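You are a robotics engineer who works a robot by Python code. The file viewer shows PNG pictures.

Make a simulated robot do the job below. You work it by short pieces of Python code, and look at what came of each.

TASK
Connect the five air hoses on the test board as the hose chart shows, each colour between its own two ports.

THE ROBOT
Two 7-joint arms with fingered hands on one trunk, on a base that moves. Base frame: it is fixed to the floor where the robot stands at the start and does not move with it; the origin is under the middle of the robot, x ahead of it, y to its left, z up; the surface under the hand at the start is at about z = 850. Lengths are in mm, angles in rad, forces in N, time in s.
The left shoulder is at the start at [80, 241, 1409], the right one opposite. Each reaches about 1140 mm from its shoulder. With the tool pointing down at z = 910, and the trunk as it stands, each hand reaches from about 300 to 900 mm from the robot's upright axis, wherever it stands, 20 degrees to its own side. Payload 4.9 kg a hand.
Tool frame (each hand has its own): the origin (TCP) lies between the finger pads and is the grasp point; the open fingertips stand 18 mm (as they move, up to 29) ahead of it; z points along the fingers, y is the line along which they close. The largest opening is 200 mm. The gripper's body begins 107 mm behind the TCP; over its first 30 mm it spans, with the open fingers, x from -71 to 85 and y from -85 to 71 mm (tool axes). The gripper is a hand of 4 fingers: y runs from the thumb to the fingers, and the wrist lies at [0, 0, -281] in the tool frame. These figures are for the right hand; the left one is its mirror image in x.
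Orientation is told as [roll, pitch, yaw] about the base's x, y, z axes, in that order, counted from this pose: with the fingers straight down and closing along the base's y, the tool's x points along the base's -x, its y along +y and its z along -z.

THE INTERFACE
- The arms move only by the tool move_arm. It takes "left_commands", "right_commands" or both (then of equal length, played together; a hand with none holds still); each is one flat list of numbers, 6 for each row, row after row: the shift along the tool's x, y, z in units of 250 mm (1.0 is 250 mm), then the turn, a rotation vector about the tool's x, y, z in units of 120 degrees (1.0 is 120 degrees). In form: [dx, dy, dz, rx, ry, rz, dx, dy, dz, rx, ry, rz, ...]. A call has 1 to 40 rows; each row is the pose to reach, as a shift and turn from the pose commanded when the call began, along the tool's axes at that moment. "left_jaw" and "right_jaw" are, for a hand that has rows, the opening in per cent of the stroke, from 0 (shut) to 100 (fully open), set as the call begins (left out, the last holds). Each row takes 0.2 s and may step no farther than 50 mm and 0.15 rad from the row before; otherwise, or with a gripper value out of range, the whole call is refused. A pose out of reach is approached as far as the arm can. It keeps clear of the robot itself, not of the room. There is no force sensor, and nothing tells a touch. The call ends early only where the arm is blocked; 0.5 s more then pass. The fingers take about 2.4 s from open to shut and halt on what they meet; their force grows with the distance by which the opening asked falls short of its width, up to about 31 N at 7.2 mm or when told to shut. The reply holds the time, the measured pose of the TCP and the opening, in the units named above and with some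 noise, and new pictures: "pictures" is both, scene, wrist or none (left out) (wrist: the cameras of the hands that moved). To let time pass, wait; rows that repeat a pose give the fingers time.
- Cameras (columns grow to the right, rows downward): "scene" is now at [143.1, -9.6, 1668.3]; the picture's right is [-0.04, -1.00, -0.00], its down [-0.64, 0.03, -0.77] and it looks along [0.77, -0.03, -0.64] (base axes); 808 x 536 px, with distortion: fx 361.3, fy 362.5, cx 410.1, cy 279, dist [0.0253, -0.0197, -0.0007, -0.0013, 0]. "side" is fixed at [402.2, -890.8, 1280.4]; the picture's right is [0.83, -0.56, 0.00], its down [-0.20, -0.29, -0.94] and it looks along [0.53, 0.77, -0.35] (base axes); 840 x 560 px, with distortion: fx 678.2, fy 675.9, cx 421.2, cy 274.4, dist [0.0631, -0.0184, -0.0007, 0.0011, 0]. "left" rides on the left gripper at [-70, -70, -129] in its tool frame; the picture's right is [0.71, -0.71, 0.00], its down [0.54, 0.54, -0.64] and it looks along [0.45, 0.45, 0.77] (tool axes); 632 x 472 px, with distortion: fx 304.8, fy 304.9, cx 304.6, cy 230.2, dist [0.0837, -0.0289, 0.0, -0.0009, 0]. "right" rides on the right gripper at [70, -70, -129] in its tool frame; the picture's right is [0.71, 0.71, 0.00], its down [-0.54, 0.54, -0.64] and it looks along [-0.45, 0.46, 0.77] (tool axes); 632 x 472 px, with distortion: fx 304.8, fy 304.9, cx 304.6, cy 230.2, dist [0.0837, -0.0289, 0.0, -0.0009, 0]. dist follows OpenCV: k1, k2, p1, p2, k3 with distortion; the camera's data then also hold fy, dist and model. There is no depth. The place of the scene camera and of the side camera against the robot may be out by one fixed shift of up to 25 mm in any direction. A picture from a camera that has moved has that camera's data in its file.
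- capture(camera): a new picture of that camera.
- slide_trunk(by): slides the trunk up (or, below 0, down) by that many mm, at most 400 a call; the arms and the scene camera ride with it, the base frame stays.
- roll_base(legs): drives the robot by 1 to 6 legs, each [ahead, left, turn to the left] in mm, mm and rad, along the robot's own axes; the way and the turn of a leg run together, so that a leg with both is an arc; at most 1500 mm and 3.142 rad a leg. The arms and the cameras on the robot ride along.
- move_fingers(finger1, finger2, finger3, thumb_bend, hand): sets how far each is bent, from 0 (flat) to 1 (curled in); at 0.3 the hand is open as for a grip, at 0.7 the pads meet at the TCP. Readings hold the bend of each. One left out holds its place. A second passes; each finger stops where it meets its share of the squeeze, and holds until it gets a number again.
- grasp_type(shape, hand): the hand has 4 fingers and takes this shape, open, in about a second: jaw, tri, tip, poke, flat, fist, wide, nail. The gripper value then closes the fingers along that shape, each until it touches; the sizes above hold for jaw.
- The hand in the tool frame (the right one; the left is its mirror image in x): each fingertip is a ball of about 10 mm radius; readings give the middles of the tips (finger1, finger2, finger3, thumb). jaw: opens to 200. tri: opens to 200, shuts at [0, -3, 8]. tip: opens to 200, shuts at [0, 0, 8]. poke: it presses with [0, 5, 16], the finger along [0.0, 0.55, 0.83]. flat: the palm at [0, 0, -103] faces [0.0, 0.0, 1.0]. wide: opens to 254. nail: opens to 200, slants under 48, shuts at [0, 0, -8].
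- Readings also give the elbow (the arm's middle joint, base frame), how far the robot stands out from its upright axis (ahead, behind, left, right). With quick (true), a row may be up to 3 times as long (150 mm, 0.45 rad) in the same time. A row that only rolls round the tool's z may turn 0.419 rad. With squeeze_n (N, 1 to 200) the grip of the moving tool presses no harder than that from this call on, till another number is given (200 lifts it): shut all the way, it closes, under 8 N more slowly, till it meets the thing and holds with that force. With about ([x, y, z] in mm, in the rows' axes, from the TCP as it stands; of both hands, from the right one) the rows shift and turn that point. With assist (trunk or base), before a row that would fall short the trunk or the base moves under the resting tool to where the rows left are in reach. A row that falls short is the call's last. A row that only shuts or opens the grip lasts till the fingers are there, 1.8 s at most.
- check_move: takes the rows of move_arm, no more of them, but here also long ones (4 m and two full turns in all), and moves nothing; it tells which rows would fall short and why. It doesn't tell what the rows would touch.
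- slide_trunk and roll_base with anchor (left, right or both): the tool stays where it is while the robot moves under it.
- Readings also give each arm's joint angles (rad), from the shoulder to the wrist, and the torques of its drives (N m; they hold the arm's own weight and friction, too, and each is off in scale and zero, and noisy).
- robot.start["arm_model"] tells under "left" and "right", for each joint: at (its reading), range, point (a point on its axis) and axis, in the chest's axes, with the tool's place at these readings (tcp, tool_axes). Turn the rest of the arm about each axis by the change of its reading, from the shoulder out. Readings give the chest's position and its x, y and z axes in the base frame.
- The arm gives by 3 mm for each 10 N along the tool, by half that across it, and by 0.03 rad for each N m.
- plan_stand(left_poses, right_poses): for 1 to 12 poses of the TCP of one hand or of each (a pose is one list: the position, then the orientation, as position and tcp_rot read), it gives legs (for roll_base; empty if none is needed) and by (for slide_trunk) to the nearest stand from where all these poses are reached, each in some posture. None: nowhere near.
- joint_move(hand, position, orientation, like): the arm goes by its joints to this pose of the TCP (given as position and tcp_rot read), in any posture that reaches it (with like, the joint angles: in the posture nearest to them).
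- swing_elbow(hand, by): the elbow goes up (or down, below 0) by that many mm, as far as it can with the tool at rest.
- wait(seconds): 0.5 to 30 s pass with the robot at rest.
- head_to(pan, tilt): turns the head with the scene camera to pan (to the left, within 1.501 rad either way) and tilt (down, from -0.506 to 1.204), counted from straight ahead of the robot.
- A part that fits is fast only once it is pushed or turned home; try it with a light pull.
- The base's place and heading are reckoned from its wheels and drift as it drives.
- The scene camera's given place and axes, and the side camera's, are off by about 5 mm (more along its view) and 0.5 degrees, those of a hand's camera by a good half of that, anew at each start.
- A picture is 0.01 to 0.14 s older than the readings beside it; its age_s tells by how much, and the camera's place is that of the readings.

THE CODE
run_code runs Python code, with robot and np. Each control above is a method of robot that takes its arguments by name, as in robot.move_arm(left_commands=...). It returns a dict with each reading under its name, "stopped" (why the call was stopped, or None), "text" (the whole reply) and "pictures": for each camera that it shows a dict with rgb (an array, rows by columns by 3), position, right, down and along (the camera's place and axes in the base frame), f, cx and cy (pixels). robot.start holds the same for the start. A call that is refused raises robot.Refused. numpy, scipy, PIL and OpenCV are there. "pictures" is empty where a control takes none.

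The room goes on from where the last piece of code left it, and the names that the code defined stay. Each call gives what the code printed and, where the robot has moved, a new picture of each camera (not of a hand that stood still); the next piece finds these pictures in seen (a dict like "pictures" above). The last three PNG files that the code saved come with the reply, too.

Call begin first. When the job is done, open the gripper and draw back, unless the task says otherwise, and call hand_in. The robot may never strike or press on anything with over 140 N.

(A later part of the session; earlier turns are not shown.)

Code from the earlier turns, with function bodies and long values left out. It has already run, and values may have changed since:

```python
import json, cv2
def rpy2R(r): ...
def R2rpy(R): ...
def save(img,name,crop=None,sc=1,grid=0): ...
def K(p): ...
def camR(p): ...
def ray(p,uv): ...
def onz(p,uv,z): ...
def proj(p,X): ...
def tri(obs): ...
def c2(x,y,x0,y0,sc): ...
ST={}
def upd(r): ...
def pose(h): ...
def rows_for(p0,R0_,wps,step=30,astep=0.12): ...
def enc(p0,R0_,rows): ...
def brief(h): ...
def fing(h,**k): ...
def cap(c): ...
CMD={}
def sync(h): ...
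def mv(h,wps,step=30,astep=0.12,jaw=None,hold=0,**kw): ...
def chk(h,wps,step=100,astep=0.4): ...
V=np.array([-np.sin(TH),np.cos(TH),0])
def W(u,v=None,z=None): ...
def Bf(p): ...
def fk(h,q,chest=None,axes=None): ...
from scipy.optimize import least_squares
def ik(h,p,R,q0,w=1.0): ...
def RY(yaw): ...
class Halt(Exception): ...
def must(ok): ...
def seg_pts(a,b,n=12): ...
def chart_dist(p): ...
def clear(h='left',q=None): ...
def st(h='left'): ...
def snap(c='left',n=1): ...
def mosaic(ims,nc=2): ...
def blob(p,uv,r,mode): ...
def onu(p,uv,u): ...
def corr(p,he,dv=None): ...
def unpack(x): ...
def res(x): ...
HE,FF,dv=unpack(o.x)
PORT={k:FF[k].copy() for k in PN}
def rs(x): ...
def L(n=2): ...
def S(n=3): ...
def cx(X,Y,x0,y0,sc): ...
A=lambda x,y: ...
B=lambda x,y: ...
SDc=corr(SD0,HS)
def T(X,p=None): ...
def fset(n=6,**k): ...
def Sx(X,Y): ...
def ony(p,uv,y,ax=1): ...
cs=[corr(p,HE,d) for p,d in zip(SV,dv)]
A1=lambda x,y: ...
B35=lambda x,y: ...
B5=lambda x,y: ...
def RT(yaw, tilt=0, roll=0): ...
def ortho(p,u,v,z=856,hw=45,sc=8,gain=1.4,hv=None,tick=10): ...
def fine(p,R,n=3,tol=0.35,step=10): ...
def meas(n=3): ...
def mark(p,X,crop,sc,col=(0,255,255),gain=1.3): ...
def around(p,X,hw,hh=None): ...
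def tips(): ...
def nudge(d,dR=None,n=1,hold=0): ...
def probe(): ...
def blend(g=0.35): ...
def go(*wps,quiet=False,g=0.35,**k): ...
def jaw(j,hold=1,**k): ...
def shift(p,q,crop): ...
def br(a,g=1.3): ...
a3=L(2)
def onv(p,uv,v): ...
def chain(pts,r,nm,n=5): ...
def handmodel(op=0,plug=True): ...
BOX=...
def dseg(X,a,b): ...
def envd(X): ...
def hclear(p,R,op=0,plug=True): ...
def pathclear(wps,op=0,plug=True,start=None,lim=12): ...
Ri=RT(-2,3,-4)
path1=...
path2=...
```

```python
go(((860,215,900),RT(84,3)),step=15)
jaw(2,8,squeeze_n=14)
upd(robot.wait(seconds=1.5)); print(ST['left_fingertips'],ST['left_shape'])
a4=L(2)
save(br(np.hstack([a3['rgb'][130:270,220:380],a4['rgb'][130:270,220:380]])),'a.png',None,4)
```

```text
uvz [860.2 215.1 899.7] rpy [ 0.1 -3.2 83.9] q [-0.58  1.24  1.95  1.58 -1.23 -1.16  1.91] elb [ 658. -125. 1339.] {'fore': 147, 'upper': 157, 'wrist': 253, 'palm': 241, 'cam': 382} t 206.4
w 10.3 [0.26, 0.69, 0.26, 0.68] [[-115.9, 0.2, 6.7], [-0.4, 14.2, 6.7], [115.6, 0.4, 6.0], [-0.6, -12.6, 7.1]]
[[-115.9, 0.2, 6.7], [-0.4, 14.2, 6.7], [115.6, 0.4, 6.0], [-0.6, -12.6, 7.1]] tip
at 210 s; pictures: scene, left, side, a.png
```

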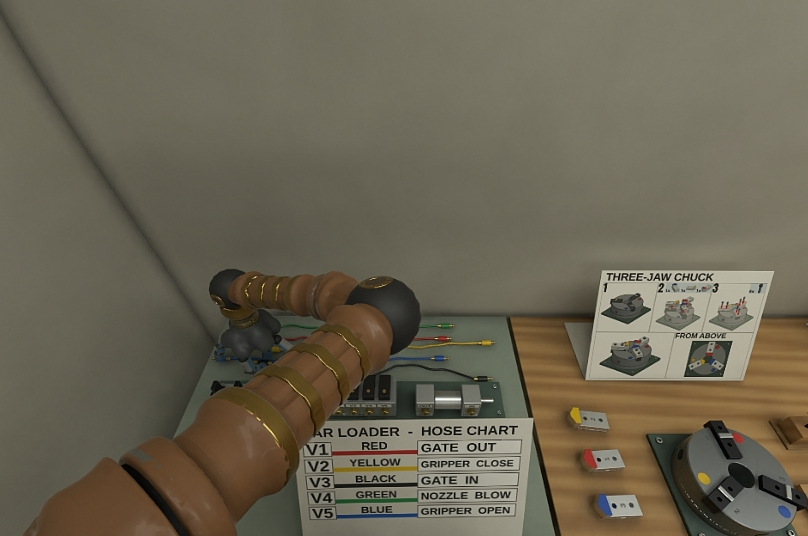

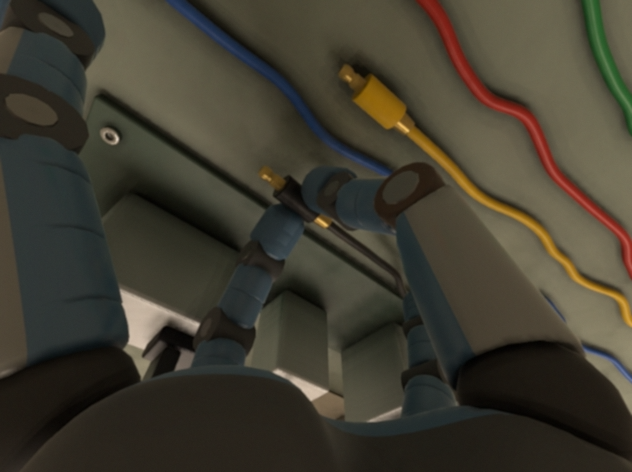

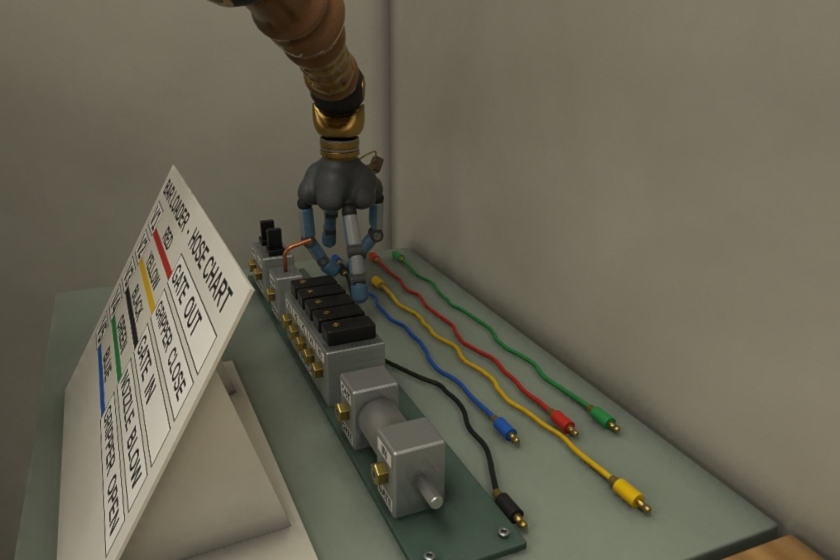

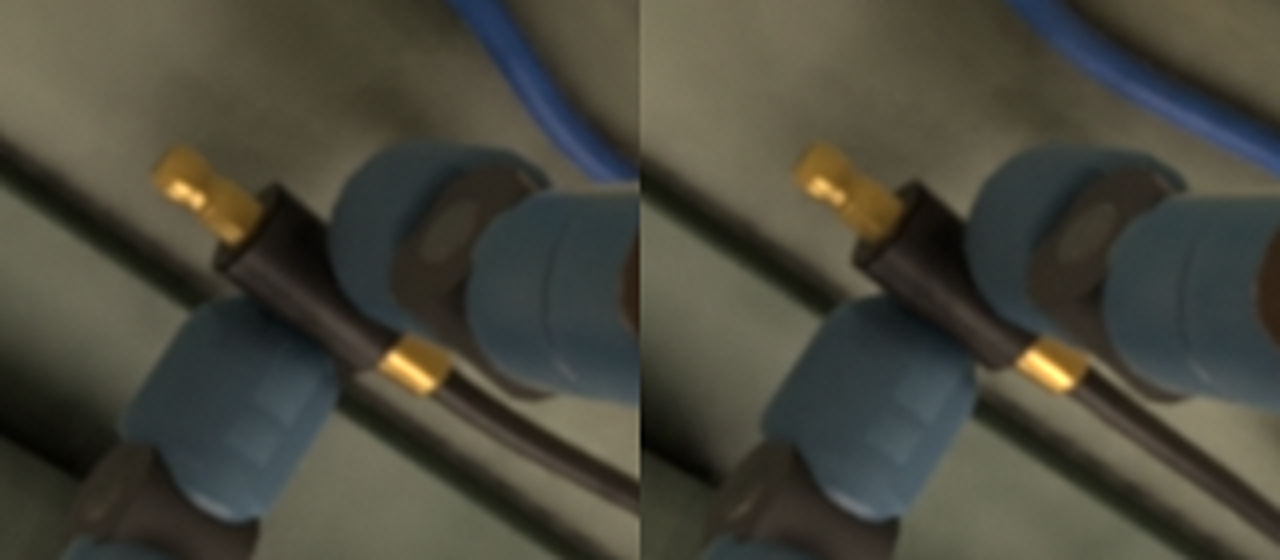

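```python
for i in range(3):
    fset(finger1=0.0); fset(finger3=0.0)
```

```text
bend [0.14, 0.69, 0.26, 0.68] [[-133.3, -0.3, -4.2], [-0.4, 14.2, 6.7], [115.6, 0.4, 6.0], [-0.6, -12.6, 7.1]]
bend [0.03, 0.69, 0.17, 0.68] [[-139.7, 0.4, -10.2], [-0.4, 14.2, 6.7], [129.1, 0.4, -1.5], [-0.6, -12.6, 7.1]]
bend [0.03, 0.69, 0.1, 0.68] [[-139.7, 0.4, -10.2], [-0.4, 14.2, 6.7], [138.8, -0.7, -8.8], [-0.6, -12.6, 7.1]]
bend [0.03, 0.69, 0.1, 0.68] [[-139.7, 0.4, -10.2], [-0.4, 14.2, 6.7], [138.8, -0.7, -8.8], [-0.6, -12.6, 7.1]]
bend [0.03, 0.69, 0.1, 0.68] [[-139.7, 0.4, -10.2], [-0.4, 14.2, 6.7], [138.8, -0.7, -8.8], [-0.6, -12.6, 7.1]]
bend [0.03, 0.69, 0.1, 0.68] [[-139.7, 0.4, -10.2], [-0.4, 14.2, 6.7], [138.8, -0.7, -8.8], [-0.6, -12.6, 7.1]]
at 220 s; pictures: scene, left, side
```

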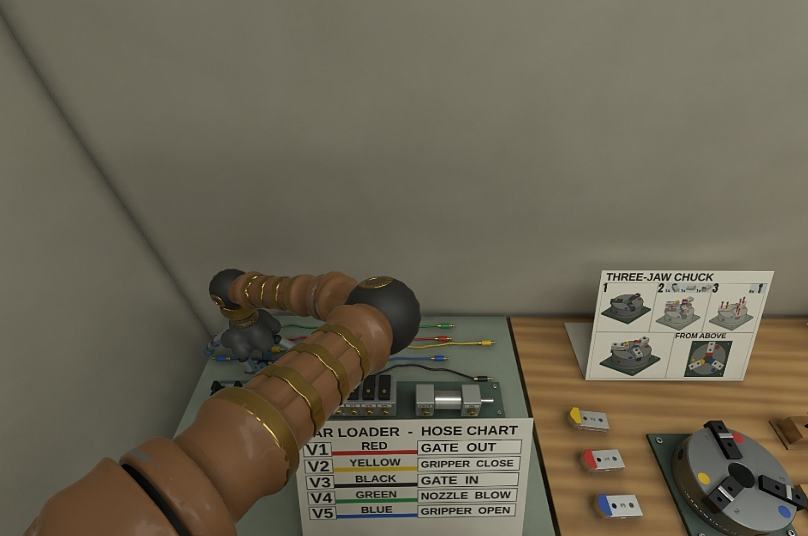

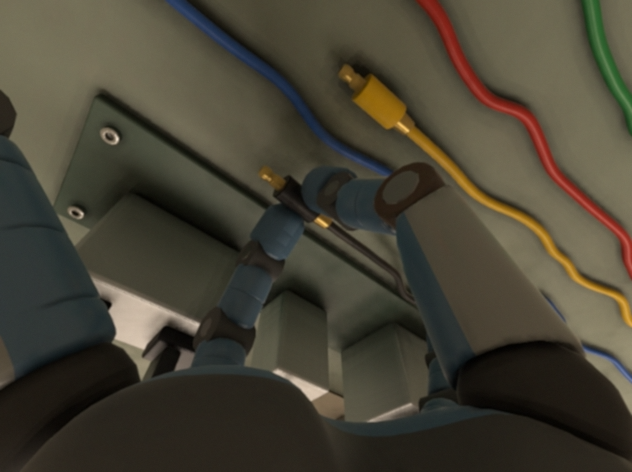

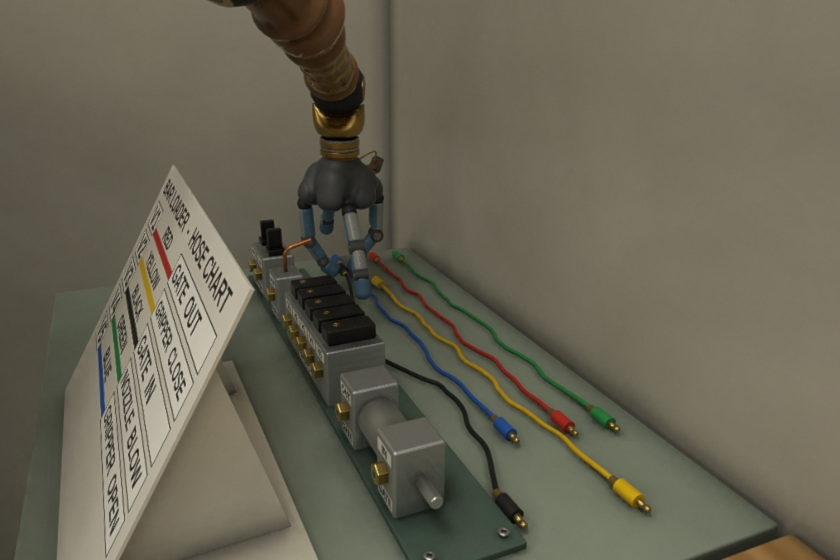

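```python
go(((865,190,1000),RT(75,3)),((860,0,1120),RT(40,3)),((820,-150,1120),RT(0,3)),step=20)
a=L(2);b=S(3)
save(np.hstack([br(a['rgb'][130:270,220:380]),cv2.resize(br(b['rgb'][130:340,280:520]),(160,140),interpolation=cv2.INTER_AREA)]),'a.png',None,4)
save(br(b['rgb']),'b.png',(280,120,560,320),4.5,20)
```

```text
uvz [ 819.5 -149.6 1122.1] rpy [ 0.2 -3.1 -0.4] q [-1.3   1.49  1.73  1.91 -1.41 -1.4   0.94] elb [ 448. -351. 1456.] {'fore': 258, 'upper': 313, 'wrist': 212, 'palm': 161, 'cam': 271} t 227.2
at 227 s; pictures: scene, left, side, a.png, b.png
```

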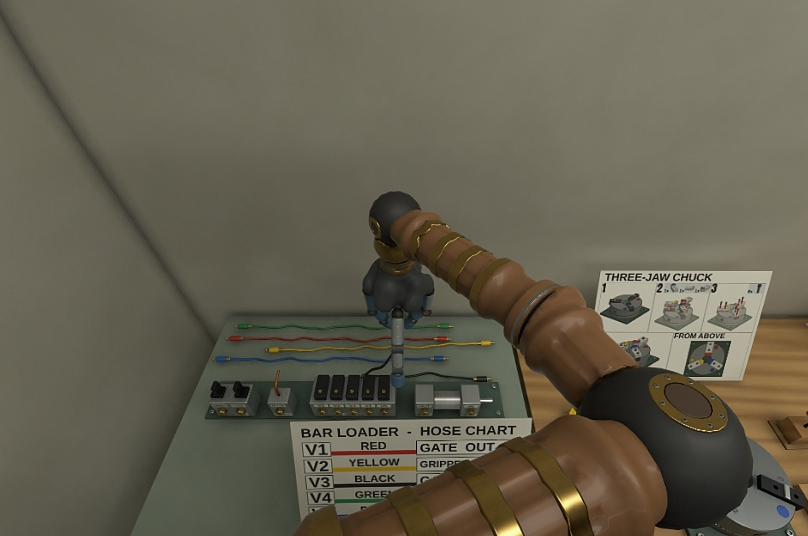

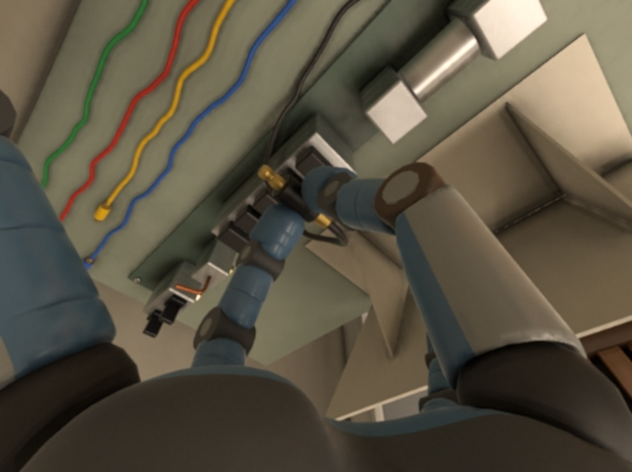

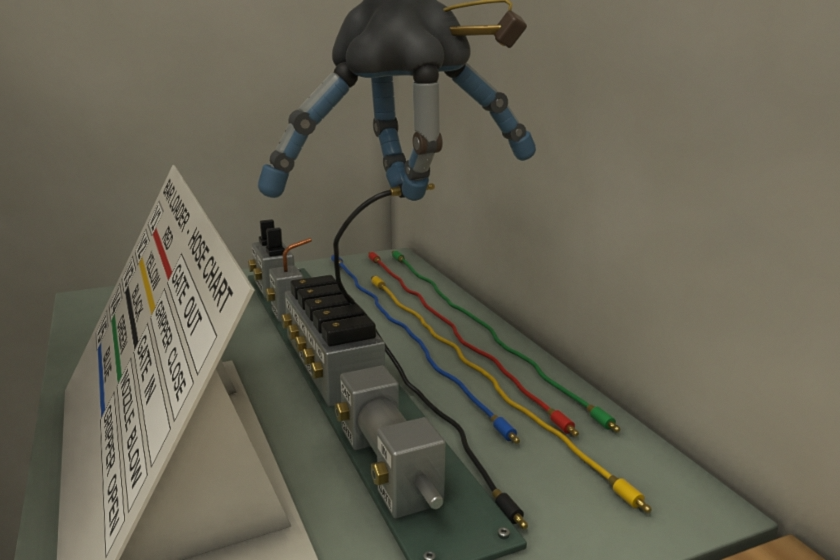

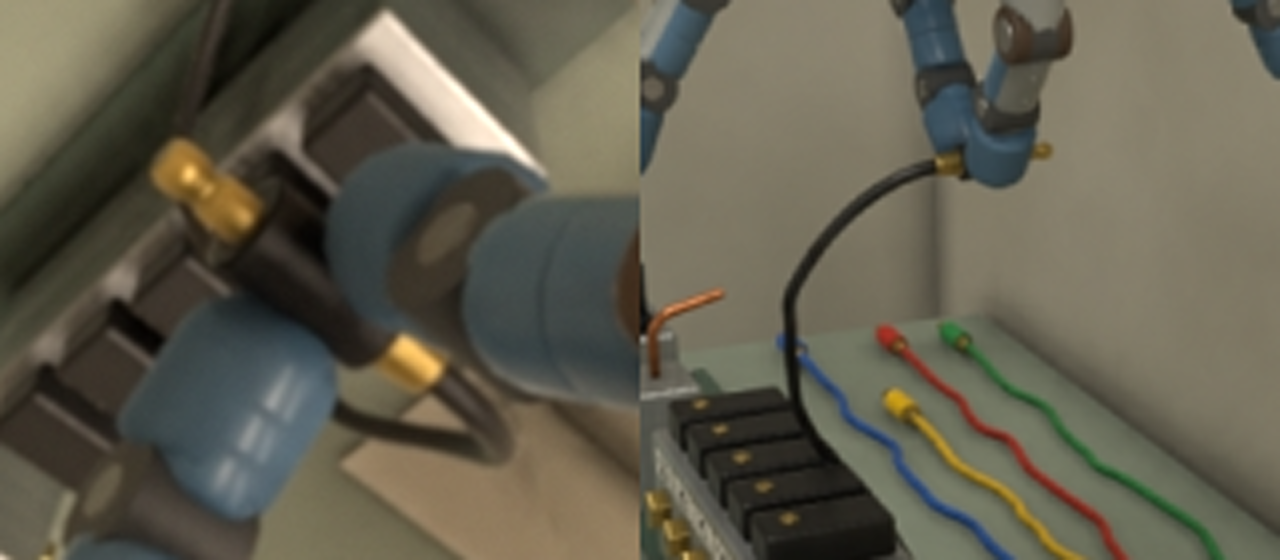

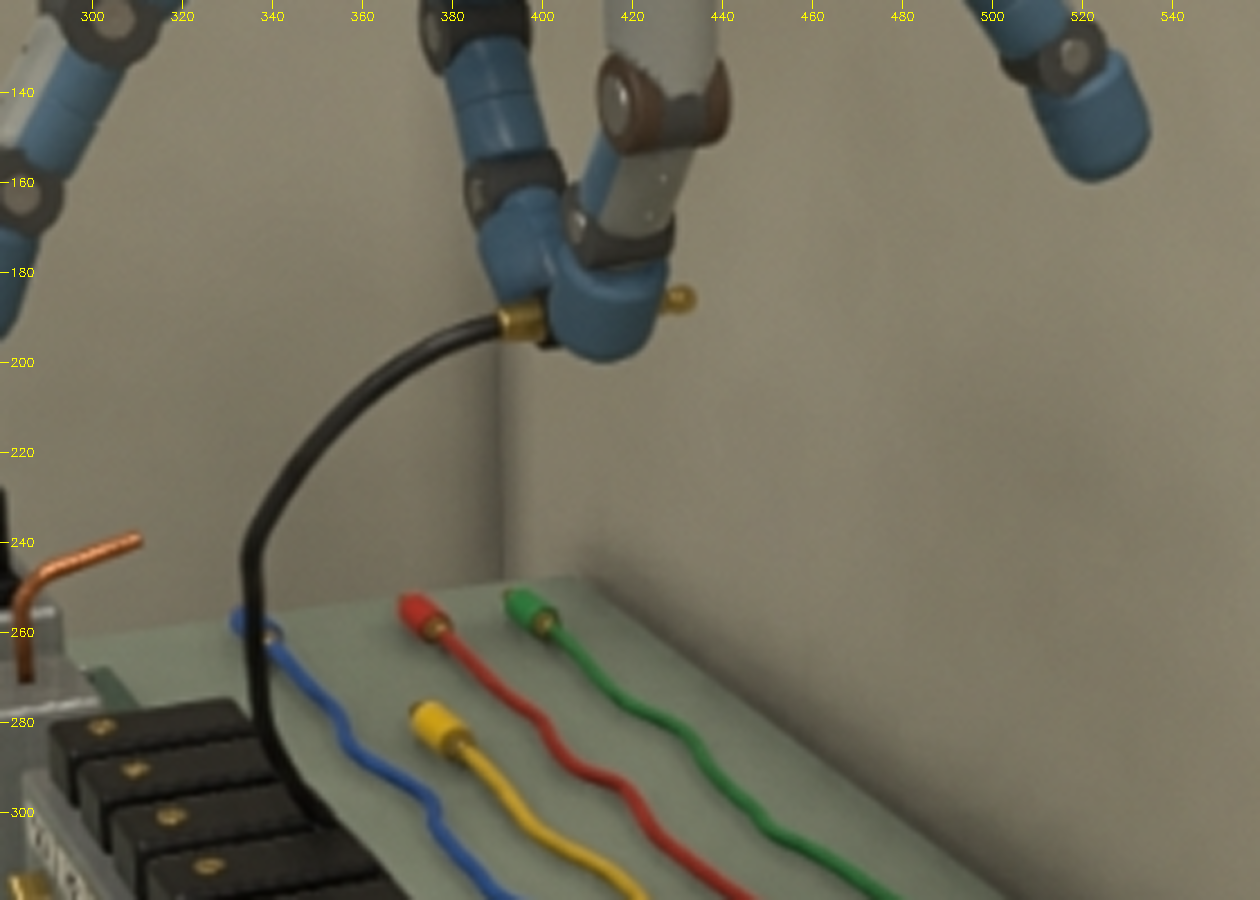

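```python
Lc=lambda x,y:cx(x,y,220,130,4); Sc=lambda x,y:cx(x,y,280,120,4.5)
X1,e1=tri([(a,Lc(181,173)),(b,Sc(680,298))]);X2,e2=tri([(a,Lc(432,377)),(b,Sc(501,324))])
print(T(X1,a),e1,T(X2,a),e2,np.linalg.norm(X1-X2)); d=T(X1,a)-T(X2,a); print(np.degrees(d/np.linalg.norm(d)))
for n,uv in (('f3 PIP',(305,124)),('f3 DIP',(284.5,162.5)),('f1 PIP',(501,103)),('f1 DIP',(518.5,132))): print(n,ony(b,uv,-13))
go(((800,-210,1170),RT(0,3)),((790,-210,1100),RT(0,3)),step=20)
```

```text
[-28.815   0.71   14.527] [0.8, 0.8] [17.775 -0.975 12.704] [1.3, 1.3] 46.6557004884212
[-57.215   2.069   2.239]
f3 PIP [101.804 -13.    -67.533]
f3 DIP [125.58  -13.    -34.377]
f1 PIP [-107.82   -13.     -64.759]
f1 DIP [-129.244  -13.     -32.005]
uvz [ 791.4 -210.  1100.1] rpy [-0.1 -2.9  0. ] q [-1.44  1.25  1.59  1.9  -1.24 -1.61  1.12] elb [ 382. -348. 1357.] {'fore': 201, 'upper': 267, 'wrist': 177, 'palm': 126, 'cam': 237} t 230.6
at 231 s; pictures: scene, left, side
```

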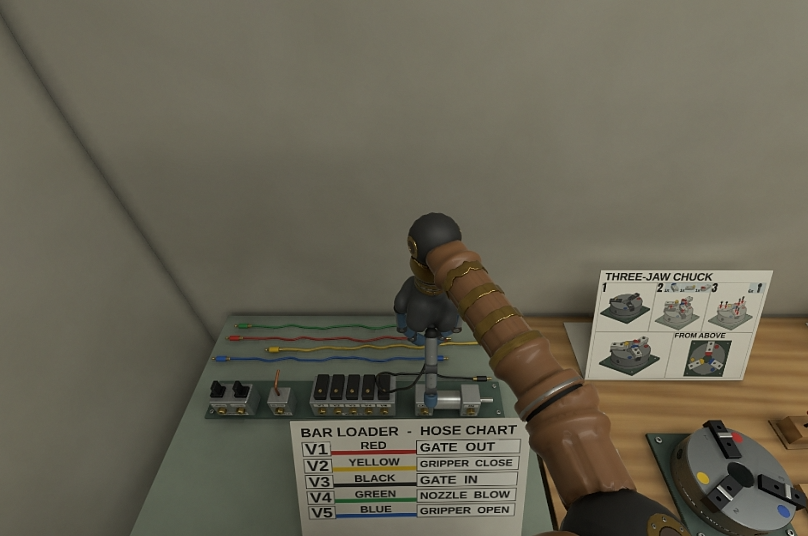

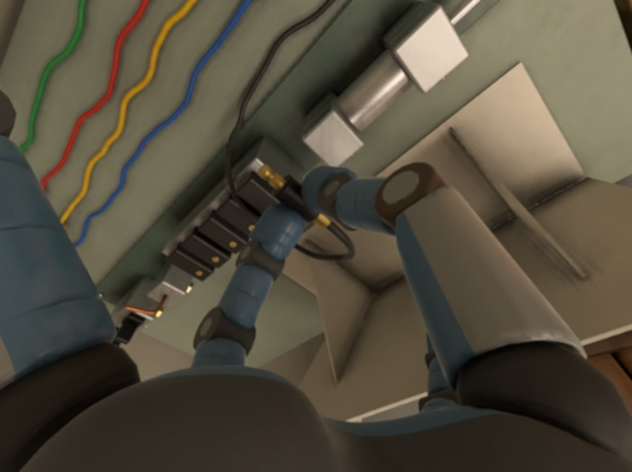

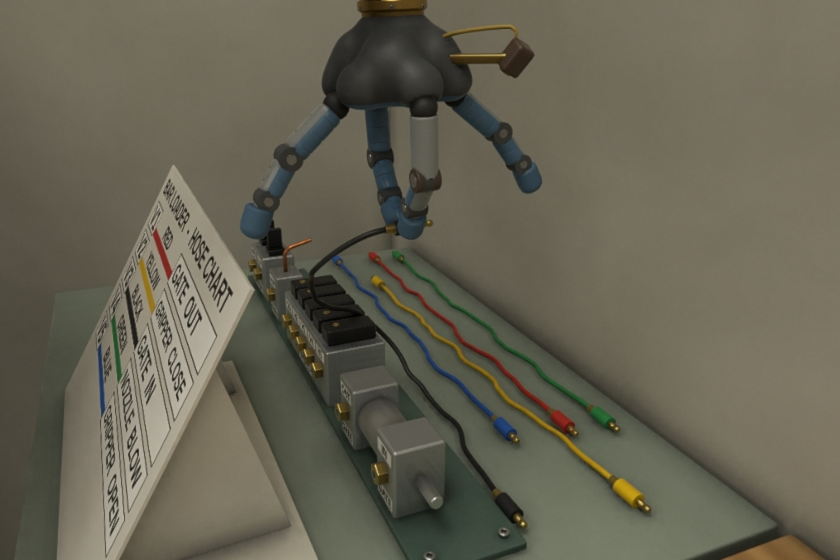

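```python
go(((790,-230,1260),RT(0,3)),((780,-260,1260),RT(10,3)),step=20)
b1=S(1);c1=cap('scene')
go(((790,-250,1120),RT(15,3)),step=15)
save(b1,'a.png');save(c1,'b.png',(280,250,540,450),4)
```

```text
uvz [ 780.3 -259.5 1259.8] rpy [ 0.2 -2.9  9.9] q [-1.44  1.31  1.25  1.87 -1.39 -1.89  1.38] elb [ 385. -359. 1400.] {'fore': 292, 'upper': 296, 'wrist': 300, 'palm': 238, 'cam': 336} t 234.0
uvz [ 790.7 -251.7 1119.5] rpy [-0.1 -3.  14.9] q [-1.47  1.27  1.53  1.84 -1.28 -1.63  1.48] elb [ 373. -355. 1362.] {'fore': 217, 'upper': 281, 'wrist': 191, 'palm': 137, 'cam': 259} t 236.6
at 237 s; pictures: scene, left, side, a.png, b.png
```

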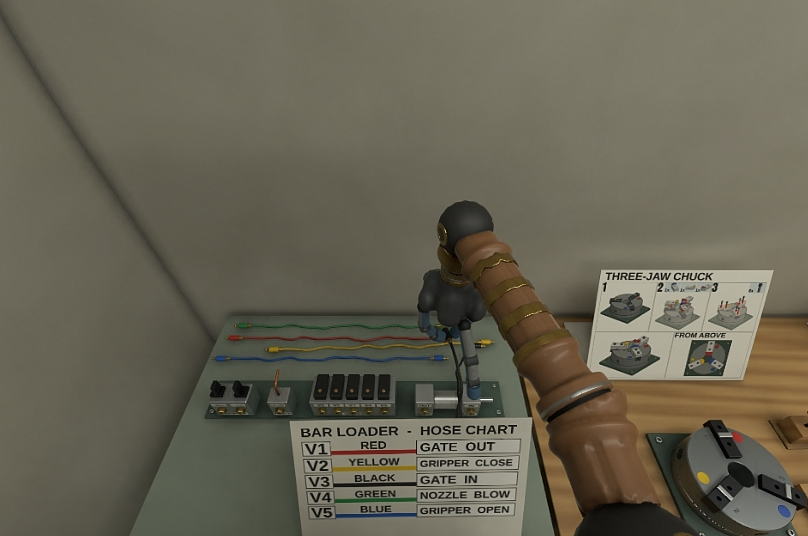

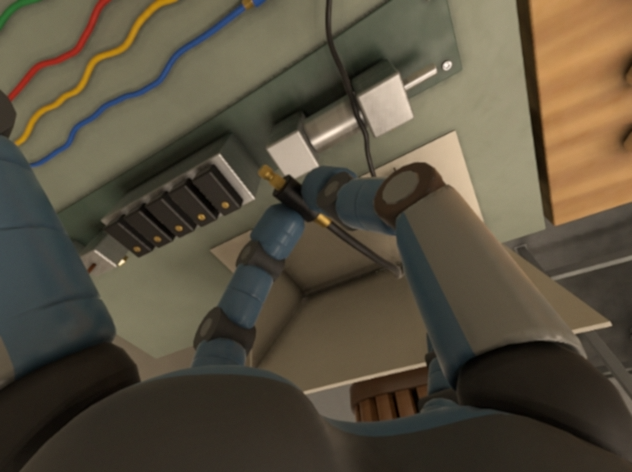

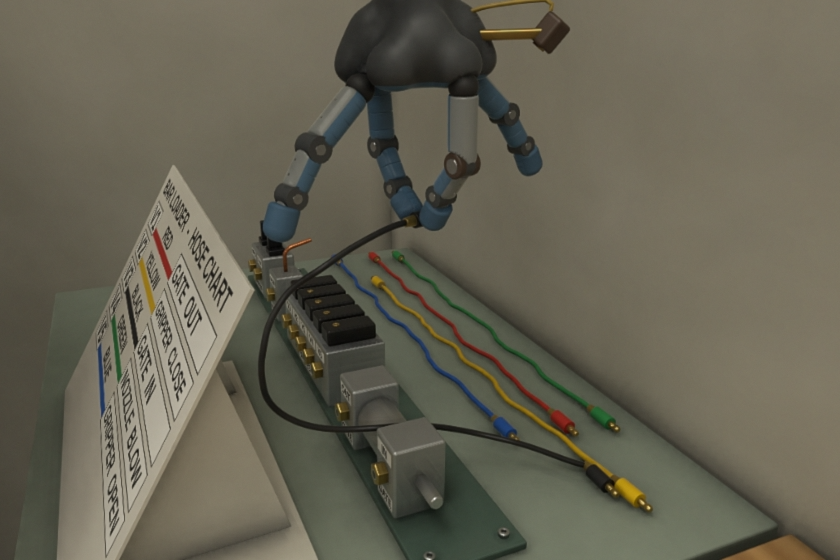

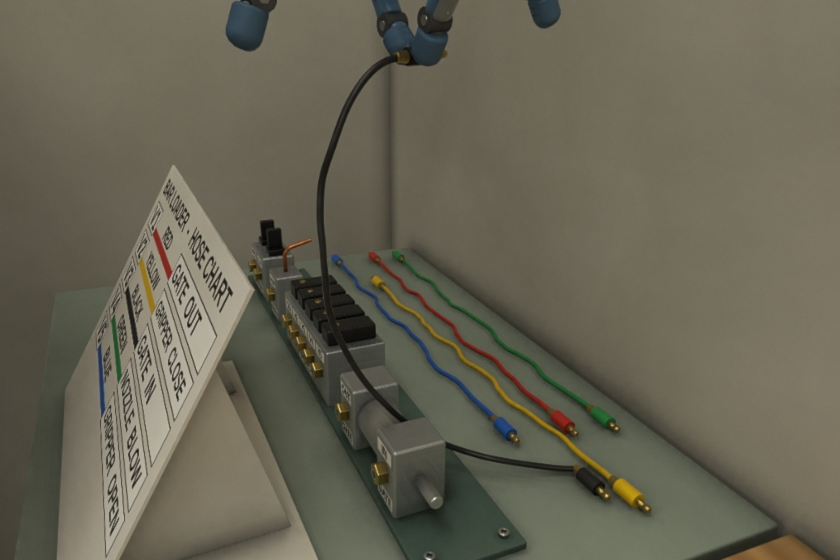

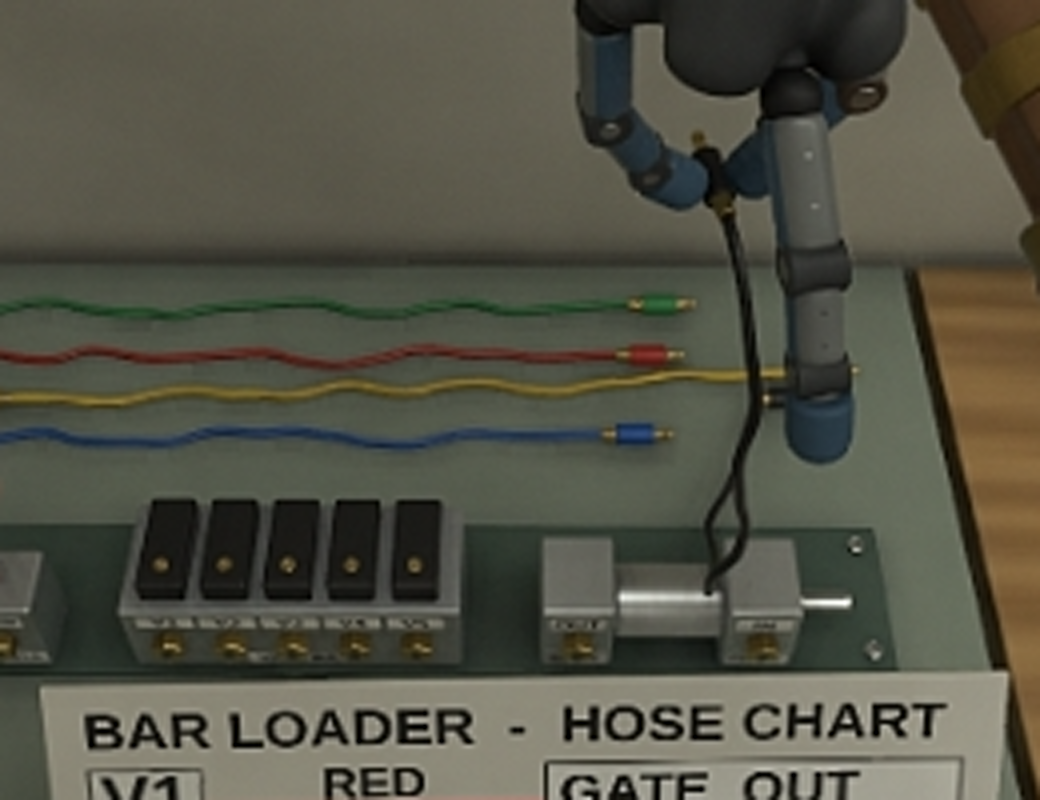

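```python
def handmodel(op=0,plug=True):
    H=chain([(-58,0,-109),(-105,0,-65),(-129,0,-32),(-140,0,-10)],[13,12.5,12,11],'f1',8)+chain([(58,0,-109),(102,0,-67.5),(127,0,-34),(142,0,-10)],[13,12.5,12,11],'f3')
    for sgn in (1,-1): H+=chain([(0,58*sgn,-109),(0,(56+op*.7)*sgn,-49),(0,(30+op)*sgn,-16),(0,(14+op)*sgn,7)],[13,12.5,12,10],'pinch')
    for a_ in np.arange(8)*np.pi/4: H.append((np.array([45*np.cos(a_),45*np.sin(a_),-132]),27,'palm'))
    H+=chain([(0,0,-165),(0,0,-205),(0,0,-245),(0,0,-281)],[36,36,40,50],'wrist'); H.append((np.array([-76,-76,-138.]),22,'cam'))
    if plug: H+=chain([BALL+[44,0,-2],BALL+[18,0,-1]],[7,7],'plug')+chain([BALL+[12,0,0],BALL],[3.5,3.5],'nip')
    return np.array([h[0] for h in H],float),np.array([h[1] for h in H],float),[h[2] for h in H]
BALL=np.array([-28.5,0.7,14.3])
def tgt(port,du,dz,R,dv=0): return (Bf(PORT[port]+W(du,dv,dz)-R@BALL),R)
Ri=RT(-2.3,3.5,4); Ru=RT(-2.3,1,4)
path=[((790,-130,1050),RT(0,3)),((775,-34,1005),Ru),tgt('V3',30,72,Ru),tgt('V3',10,66,Ru),tgt('V3',4,45,Ru),tgt('V3',-5,28,Ri),tgt('V3',-7,12,Ri),tgt('V3',-7,0,Ri),tgt('V3',-3,0,Ri)]
pathclear(path+[tgt('V3',8,0,Ri)])
```

```text
[ 790 -130 1050] {}
[ 775  -34 1005] {}
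[719.  -35.1 981.4] {'f3-ribL': 8.6}
[699.  -35.1 975.4] {'f3-chart': 0.6, 'palm-chart': 7.5, 'f3-ribL': 8.6, 'nip-sol': 10.8}
[693.  -35.1 954.4] {'f3-chart': 1.6, 'nip-sol': 7.5, 'palm-chart': 7.8, 'f3-ribL': 8.6}
[683.4 -35.1 936.1] {'f3-chart': 6.2, 'f3-ribL': 8.6, 'palm-chart': 8.6, 'nip-valve': 9.6}
[681.4 -35.1 920.1] {'f1-sol': 7.5, 'f3-ribL': 8.6, 'f3-chart': 9.7, 'palm-chart': 10.2}
[681.4 -35.1 908.1] {'f1-sol': -0.3, 'f3-ribL': 8.6, 'f1-valve': 9.0}
[685.4 -35.1 908.1] {'f1-sol': 2.9, 'f3-ribL': 8.6, 'nip-valve': 10.8}
[696.4 -35.1 908.1] {'nip-valve': -0.2, 'f1-sol': 5.6, 'nip-sol': 6.3, 'f3-ribL': 8.6}
at 237 s; pictures: none, as the robot has not moved
```

```python
Ri=RT(-2.3,5,4); Ru=RT(-2.3,2,4)
path=[((790,-130,1050),RT(0,3)),((775,-34,1005),Ru),tgt('V3',32,70,Ru),tgt('V3',16,63,Ru),tgt('V3',9,53,Ru),tgt('V3',5,38,Ru),tgt('V3',-2,27,RT(-2.3,3.5,4)),tgt('V3',-6.5,14,Ri),tgt('V3',-6.5,0,Ri)]
pathclear(path+[tgt('V3',-3,0,Ri)])
go(*path[:3],step=12)
```

```text
[ 790 -130 1050] {}
[ 775  -34 1005] {}
[720.8 -35.1 978.9] {'f3-ribL': 8.6, 'plug-sol': 10.4}
[704.8 -35.1 971.9] {'nip-sol': 6.3, 'f3-chart': 8.0, 'f3-ribL': 8.6, 'plug-sol': 10.1}
[697.8 -35.1 961.9] {'nip-sol': 3.6, 'f3-chart': 6.8, 'f3-ribL': 8.6, 'palm-chart': 10.6}
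[693.8 -35.1 946.9] {'nip-valve': 6.0, 'nip-sol': 6.3, 'f3-chart': 7.8, 'f3-ribL': 8.6, 'palm-chart': 11.6}
[686.4 -35.1 935.1] {'nip-valve': 5.8, 'f3-ribL': 8.6, 'f3-chart': 10.9, 'nip-sol': 11.6, 'palm-chart': 11.7}
[681.6 -35.1 921.4] {'f3-ribL': 8.6, 'f1-sol': 9.3, 'wrist-chart': 10.2, 'nip-valve': 11.3, 'palm-chart': 11.8}
[681.6 -35.1 907.4] {'f1-sol': 0.6, 'wrist-chart': 7.8, 'f3-ribL': 8.6, 'f1-valve': 9.9}
[685.1 -35.1 907.4] {'f1-sol': 3.0, 'f3-ribL': 8.6, 'nip-valve': 10.8, 'wrist-chart': 11.3}
uvz [719.8 -33.5 979.7] rpy [-3.9 -1.9 -2.4] q [-1.37  1.02  1.86  2.13 -0.88 -1.68  0.71] elb [ 401. -286. 1256.] {'fore': 87, 'upper': 187, 'wrist': 56, 'palm': 25, 'cam': 138} t 243.3
at 243 s; pictures: scene, left, side
```

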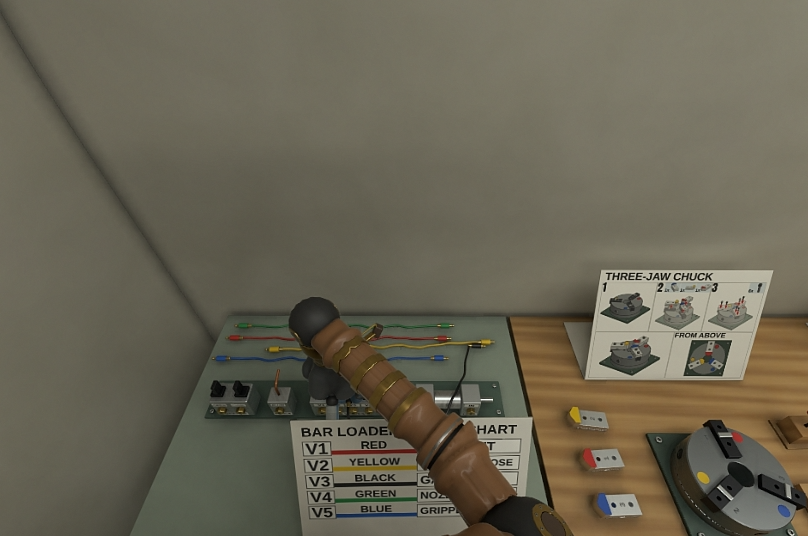

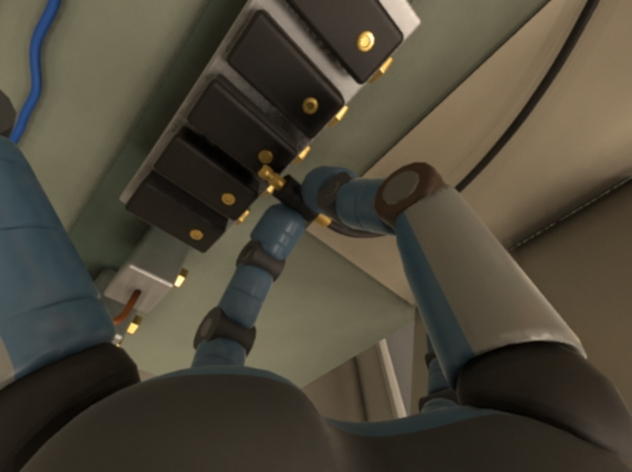

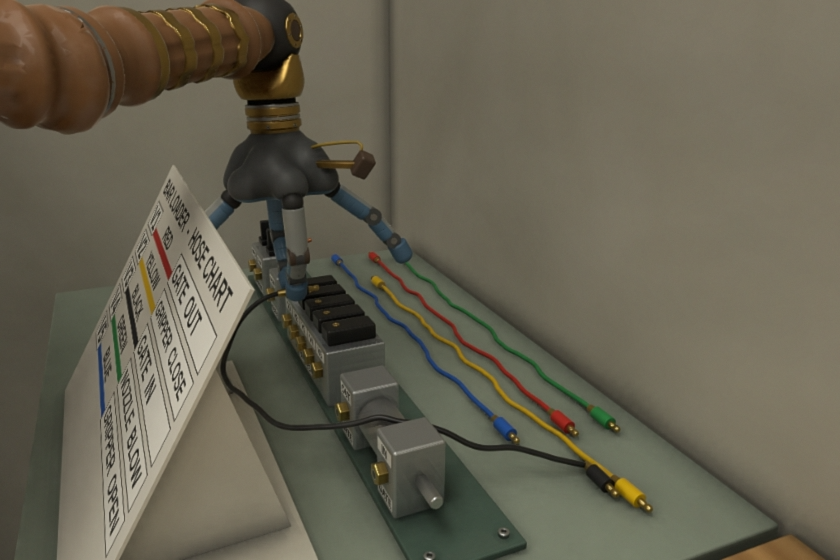

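```python
def elbow(by):
    upd(robot.swing_elbow(hand='left',by=by)); blend(0.5); st()
elbow(130)
for x in path[3:8]:
    go(x,step=6)
a=L(2);b=S(3)
save(np.hstack([br(a['rgb'][110:270,210:370]),]),'a.png',None,6)
save(br(b['rgb']),'b.png',(230,250,400,400),6,20)
```

```text
uvz [719.9 -33.9 980.1] rpy [-4.  -1.9 -2.4] q [-1.24  1.32  2.02  2.13 -1.04 -1.39  0.51] elb [ 466. -324. 1375.] {'fore': 117, 'upper': 229, 'wrist': 58, 'palm': 27, 'cam': 140} t 244.7
uvz [703.4 -35.9 971.8] rpy [-3.9 -1.9 -2.5] q [-1.26  1.32  2.05  2.15 -1.02 -1.37  0.5 ] elb [ 453. -331. 1371.] {'fore': 104, 'upper': 235, 'wrist': 41, 'palm': 12, 'cam': 124} t 245.6
uvz [698.5 -35.3 961.6] rpy [-3.9 -1.8 -2.5] q [-1.27  1.31  2.08  2.15 -1.   -1.36  0.49] elb [ 451. -329. 1364.] {'fore': 92, 'upper': 232, 'wrist': 33, 'palm': 9, 'cam': 119} t 246.4
uvz [694.9 -35.7 946.3] rpy [-3.9 -1.7 -2.4] q [-1.27  1.3   2.1   2.14 -0.97 -1.35  0.49] elb [ 446. -329. 1357.] {'fore': 78, 'upper': 227, 'wrist': 28, 'palm': 12, 'cam': 118} t 247.3
uvz [686.8 -36.3 935. ] rpy [-4.  -3.6 -2.5] q [-1.3   1.28  2.14  2.15 -0.9  -1.33  0.47] elb [ 438. -331. 1347.] {'fore': 59, 'upper': 227, 'wrist': 15, 'palm': 8, 'cam': 110} t 248.2
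uvz [681.5 -35.1 920.6] rpy [-4.2 -5.1 -2.2] q [-1.31  1.26  2.17  2.16 -0.83 -1.31  0.46] elb [ 429. -328. 1340.] {'fore': 41, 'upper': 224, 'wrist': 4, 'palm': 8, 'cam': 107} t 249.2
Traceback (most recent call last):
  File "code47", line 6, in <module>
    go(x,step=6)
    ~~^^^^^^^^^^
  File "code31", line 9, in go
    if min(c.values())<8: st(); raise Halt('clearance')
                                ^^^^^^^^^^^^^^^^^^^^^^^
Halt: clearance
at 249 s; pictures: scene, left, side
```

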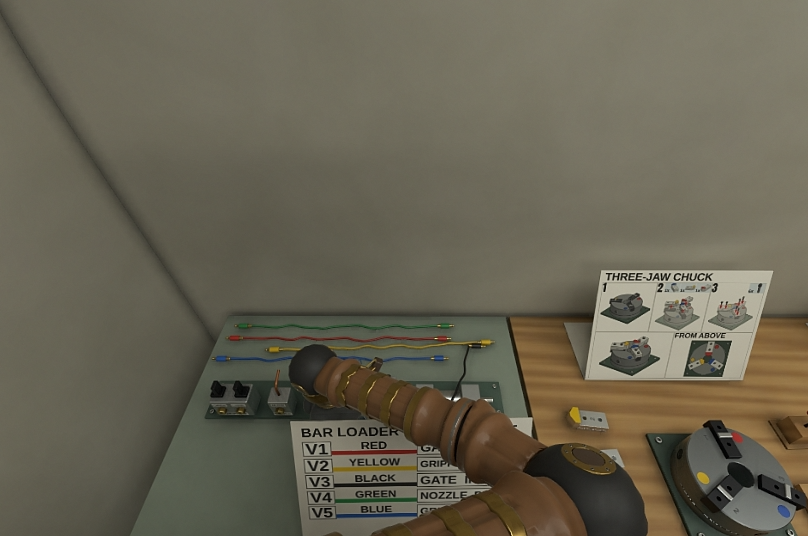

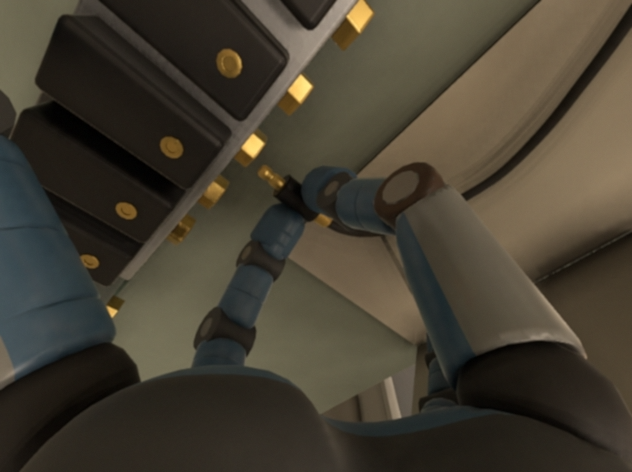

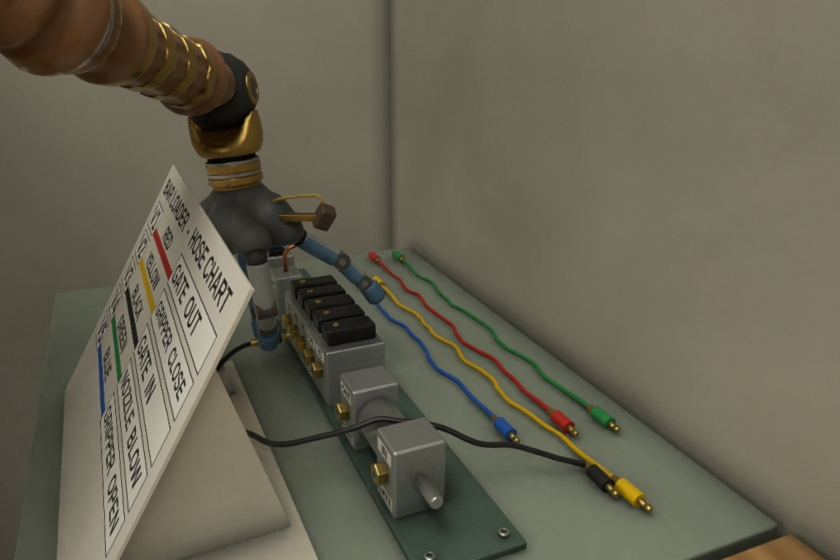

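```python
def go(*wps,quiet=False,g=0.35,**k):
    for x in wps:
        must(mv('left',(W(x[0]),RY(x[1]) if np.isscalar(x[1]) else x[1]),**k)); blend(g)
        c=clear()
        if min(c['fore'],c['upper'])<12: st(); raise Halt('clearance')
    if not quiet: st()
DOT={k:FF[k] for k in ('D1','D2','D3','D4','D5')}
def reg(p,keys=None,show=False):
    ob=[]
    for k in keys or DOT:
        X=DOT[k];uv=proj(p,X);dist=(X-p['position'])@p['along']
        if not(20<uv[0]<610 and 18<uv[1]<330): continue
        b=blob(p,uv,int(round(6.5*305/dist)),'brass')
        if b is None: continue
        r=int(4*305/dist); w=p['rgb'][int(b[1])-2:int(b[1])+3,int(b[0])-2:int(b[0])+3].mean((0,1))
        if w[0]-w[2]<35 or np.linalg.norm(b-uv)>3.5*305/dist: continue
        ob.append((k,b))
    def f(x): 
        c=corr(p,x); return np.r_[np.concatenate([(proj(c,DOT[k])-b)/0.4 for k,b in ob]),x[:3]/1.0,x[3:]/0.0025]
    if not ob: print('no dots'); return p
    o=least_squares(f,np.zeros(6),x_scale=[1,1,1,.003,.003,.003],loss='soft_l1'); c=corr(p,o.x)
    if show: print('reg',[k for k,b in ob],'shift',Bf(c['position']-p['position']).round(2),(o.x[3:]*1000).round(1),'res',(o.fun[:2*len(ob)]*.4).round(1))
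    return c
def hexlines(port):
    P=PORT[port]; th=np.linspace(0,2*np.pi,24,endpoint=False)
    return [P]+[P+W(0,4*np.cos(t),4*np.sin(t)) for t in th[::2]]
def view(port,sc1=7,sc2=12,extra=[]):
    global a,b,ar,C1,C2
    a=L(2);b=S(5);ar=reg(a,show=True); P=PORT[port]
    ax=[P+W(d,0,0) for d in (-20,-15,-10,-5,0,11)]
    C1=around(ar,P+W(-8,0,0),48);C2=around(b,P+W(-8,0,0),28)
    i1=mark(ar,ax+extra,C1,sc1,gain=1.3);i2=mark(b,ax+extra,C2,sc2,gain=1.8)
    save(np.hstack([i1,i2]),'a.png'); print(C1,C2)
def rel(port,p1,p2,sc1=7,sc2=12):
    u1=cx(p1[0],p1[1],C1[0],C1[1],sc1);u2=cx(p2[0]-672,p2[1],C2[0],C2[1],sc2)
    X,e=tri([(ar,u1),(b,u2)]); print('rel',Bf(X-PORT[port]).round(2),e,'tool',T(X-ar['position']+a['position'],a).round(2)); return Bf(X-PORT[port])
go(tgt('V3',-6.5,4,Ri),step=5)
view('V3')
```

```text
uvz [683.9 -34.5 910.4] rpy [-4.1 -5.  -2.3] q [-1.31  1.25  2.19  2.14 -0.82 -1.3   0.46] elb [ 428. -330. 1333.] {'fore': 32, 'upper': 220, 'wrist': 4, 'palm': 13, 'cam': 111} t 249.8
reg ['D2', 'D3', 'D4'] shift [ 0.12 -1.11  0.06] [ 0.1 -0.  -0. ] res [-0.1  0.2  0.2 -0.3 -0.   0. ]
(219, 121, 315, 217) (262, 317, 318, 373)
at 250 s; pictures: scene, left, side, a.png
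```

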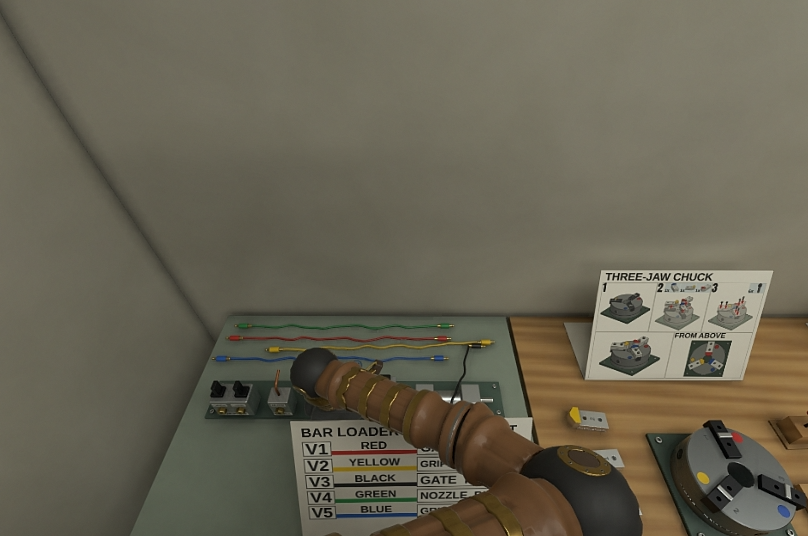

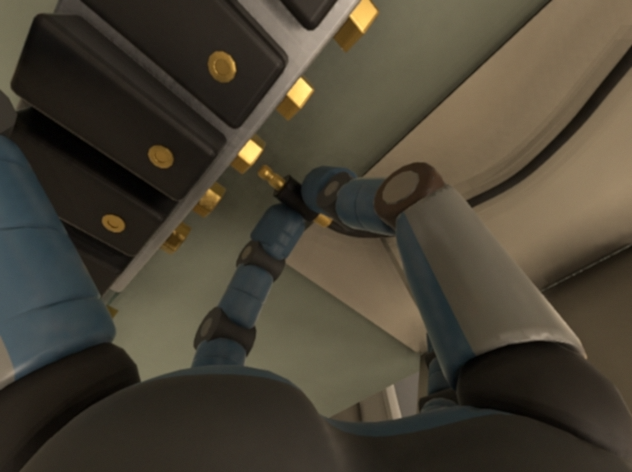

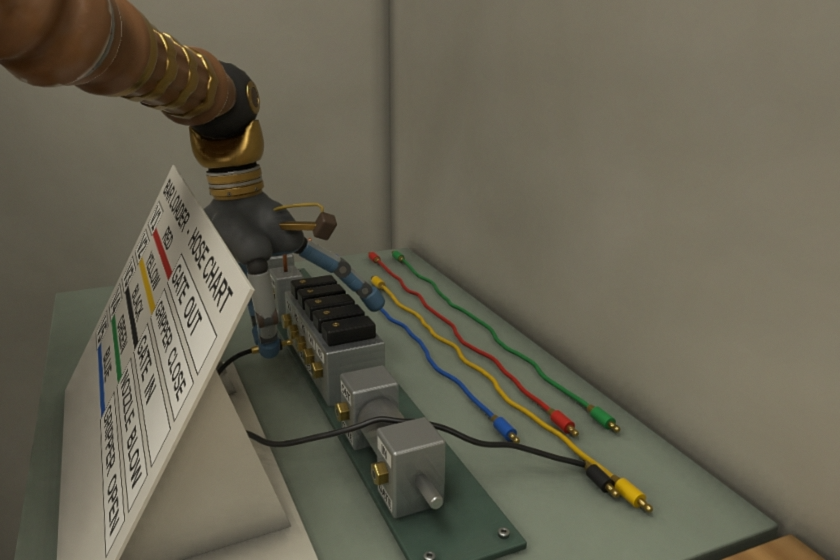

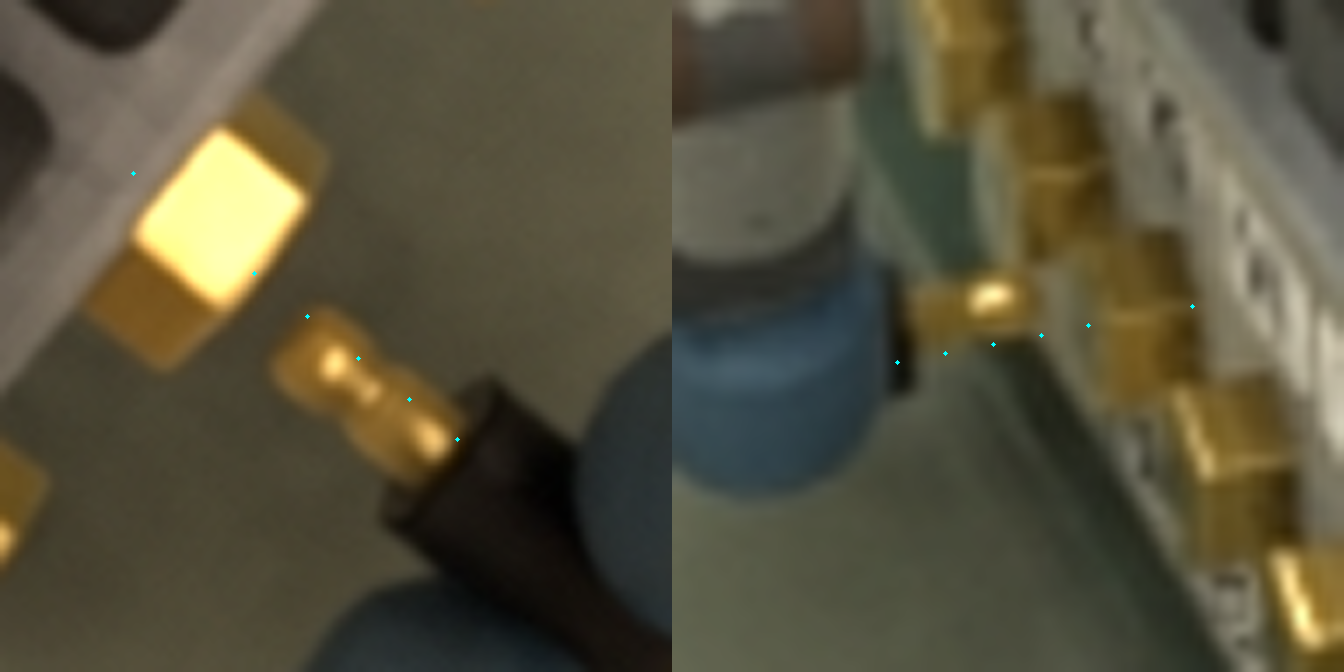

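```python
d=rel('V3',(322,360),(1008,305))
nudge((-5.5-d[0],-d[1],-d[2]),hold=2)
view('V3')
```

```text
rel [-7.67  0.62  3.66] [0.3, 0.3] tool [-24.92   1.69  13.34]
reg ['D2', 'D3', 'D4'] shift [ 0.79 -1.63  0.2 ] [ 0.2 -0.5  0.3] res [-0.2  0.2  0.2 -0.3 -0.   0. ]
(220, 127, 316, 223) (262, 317, 318, 373)
at 251 s; pictures: scene, left, side, a.png
```

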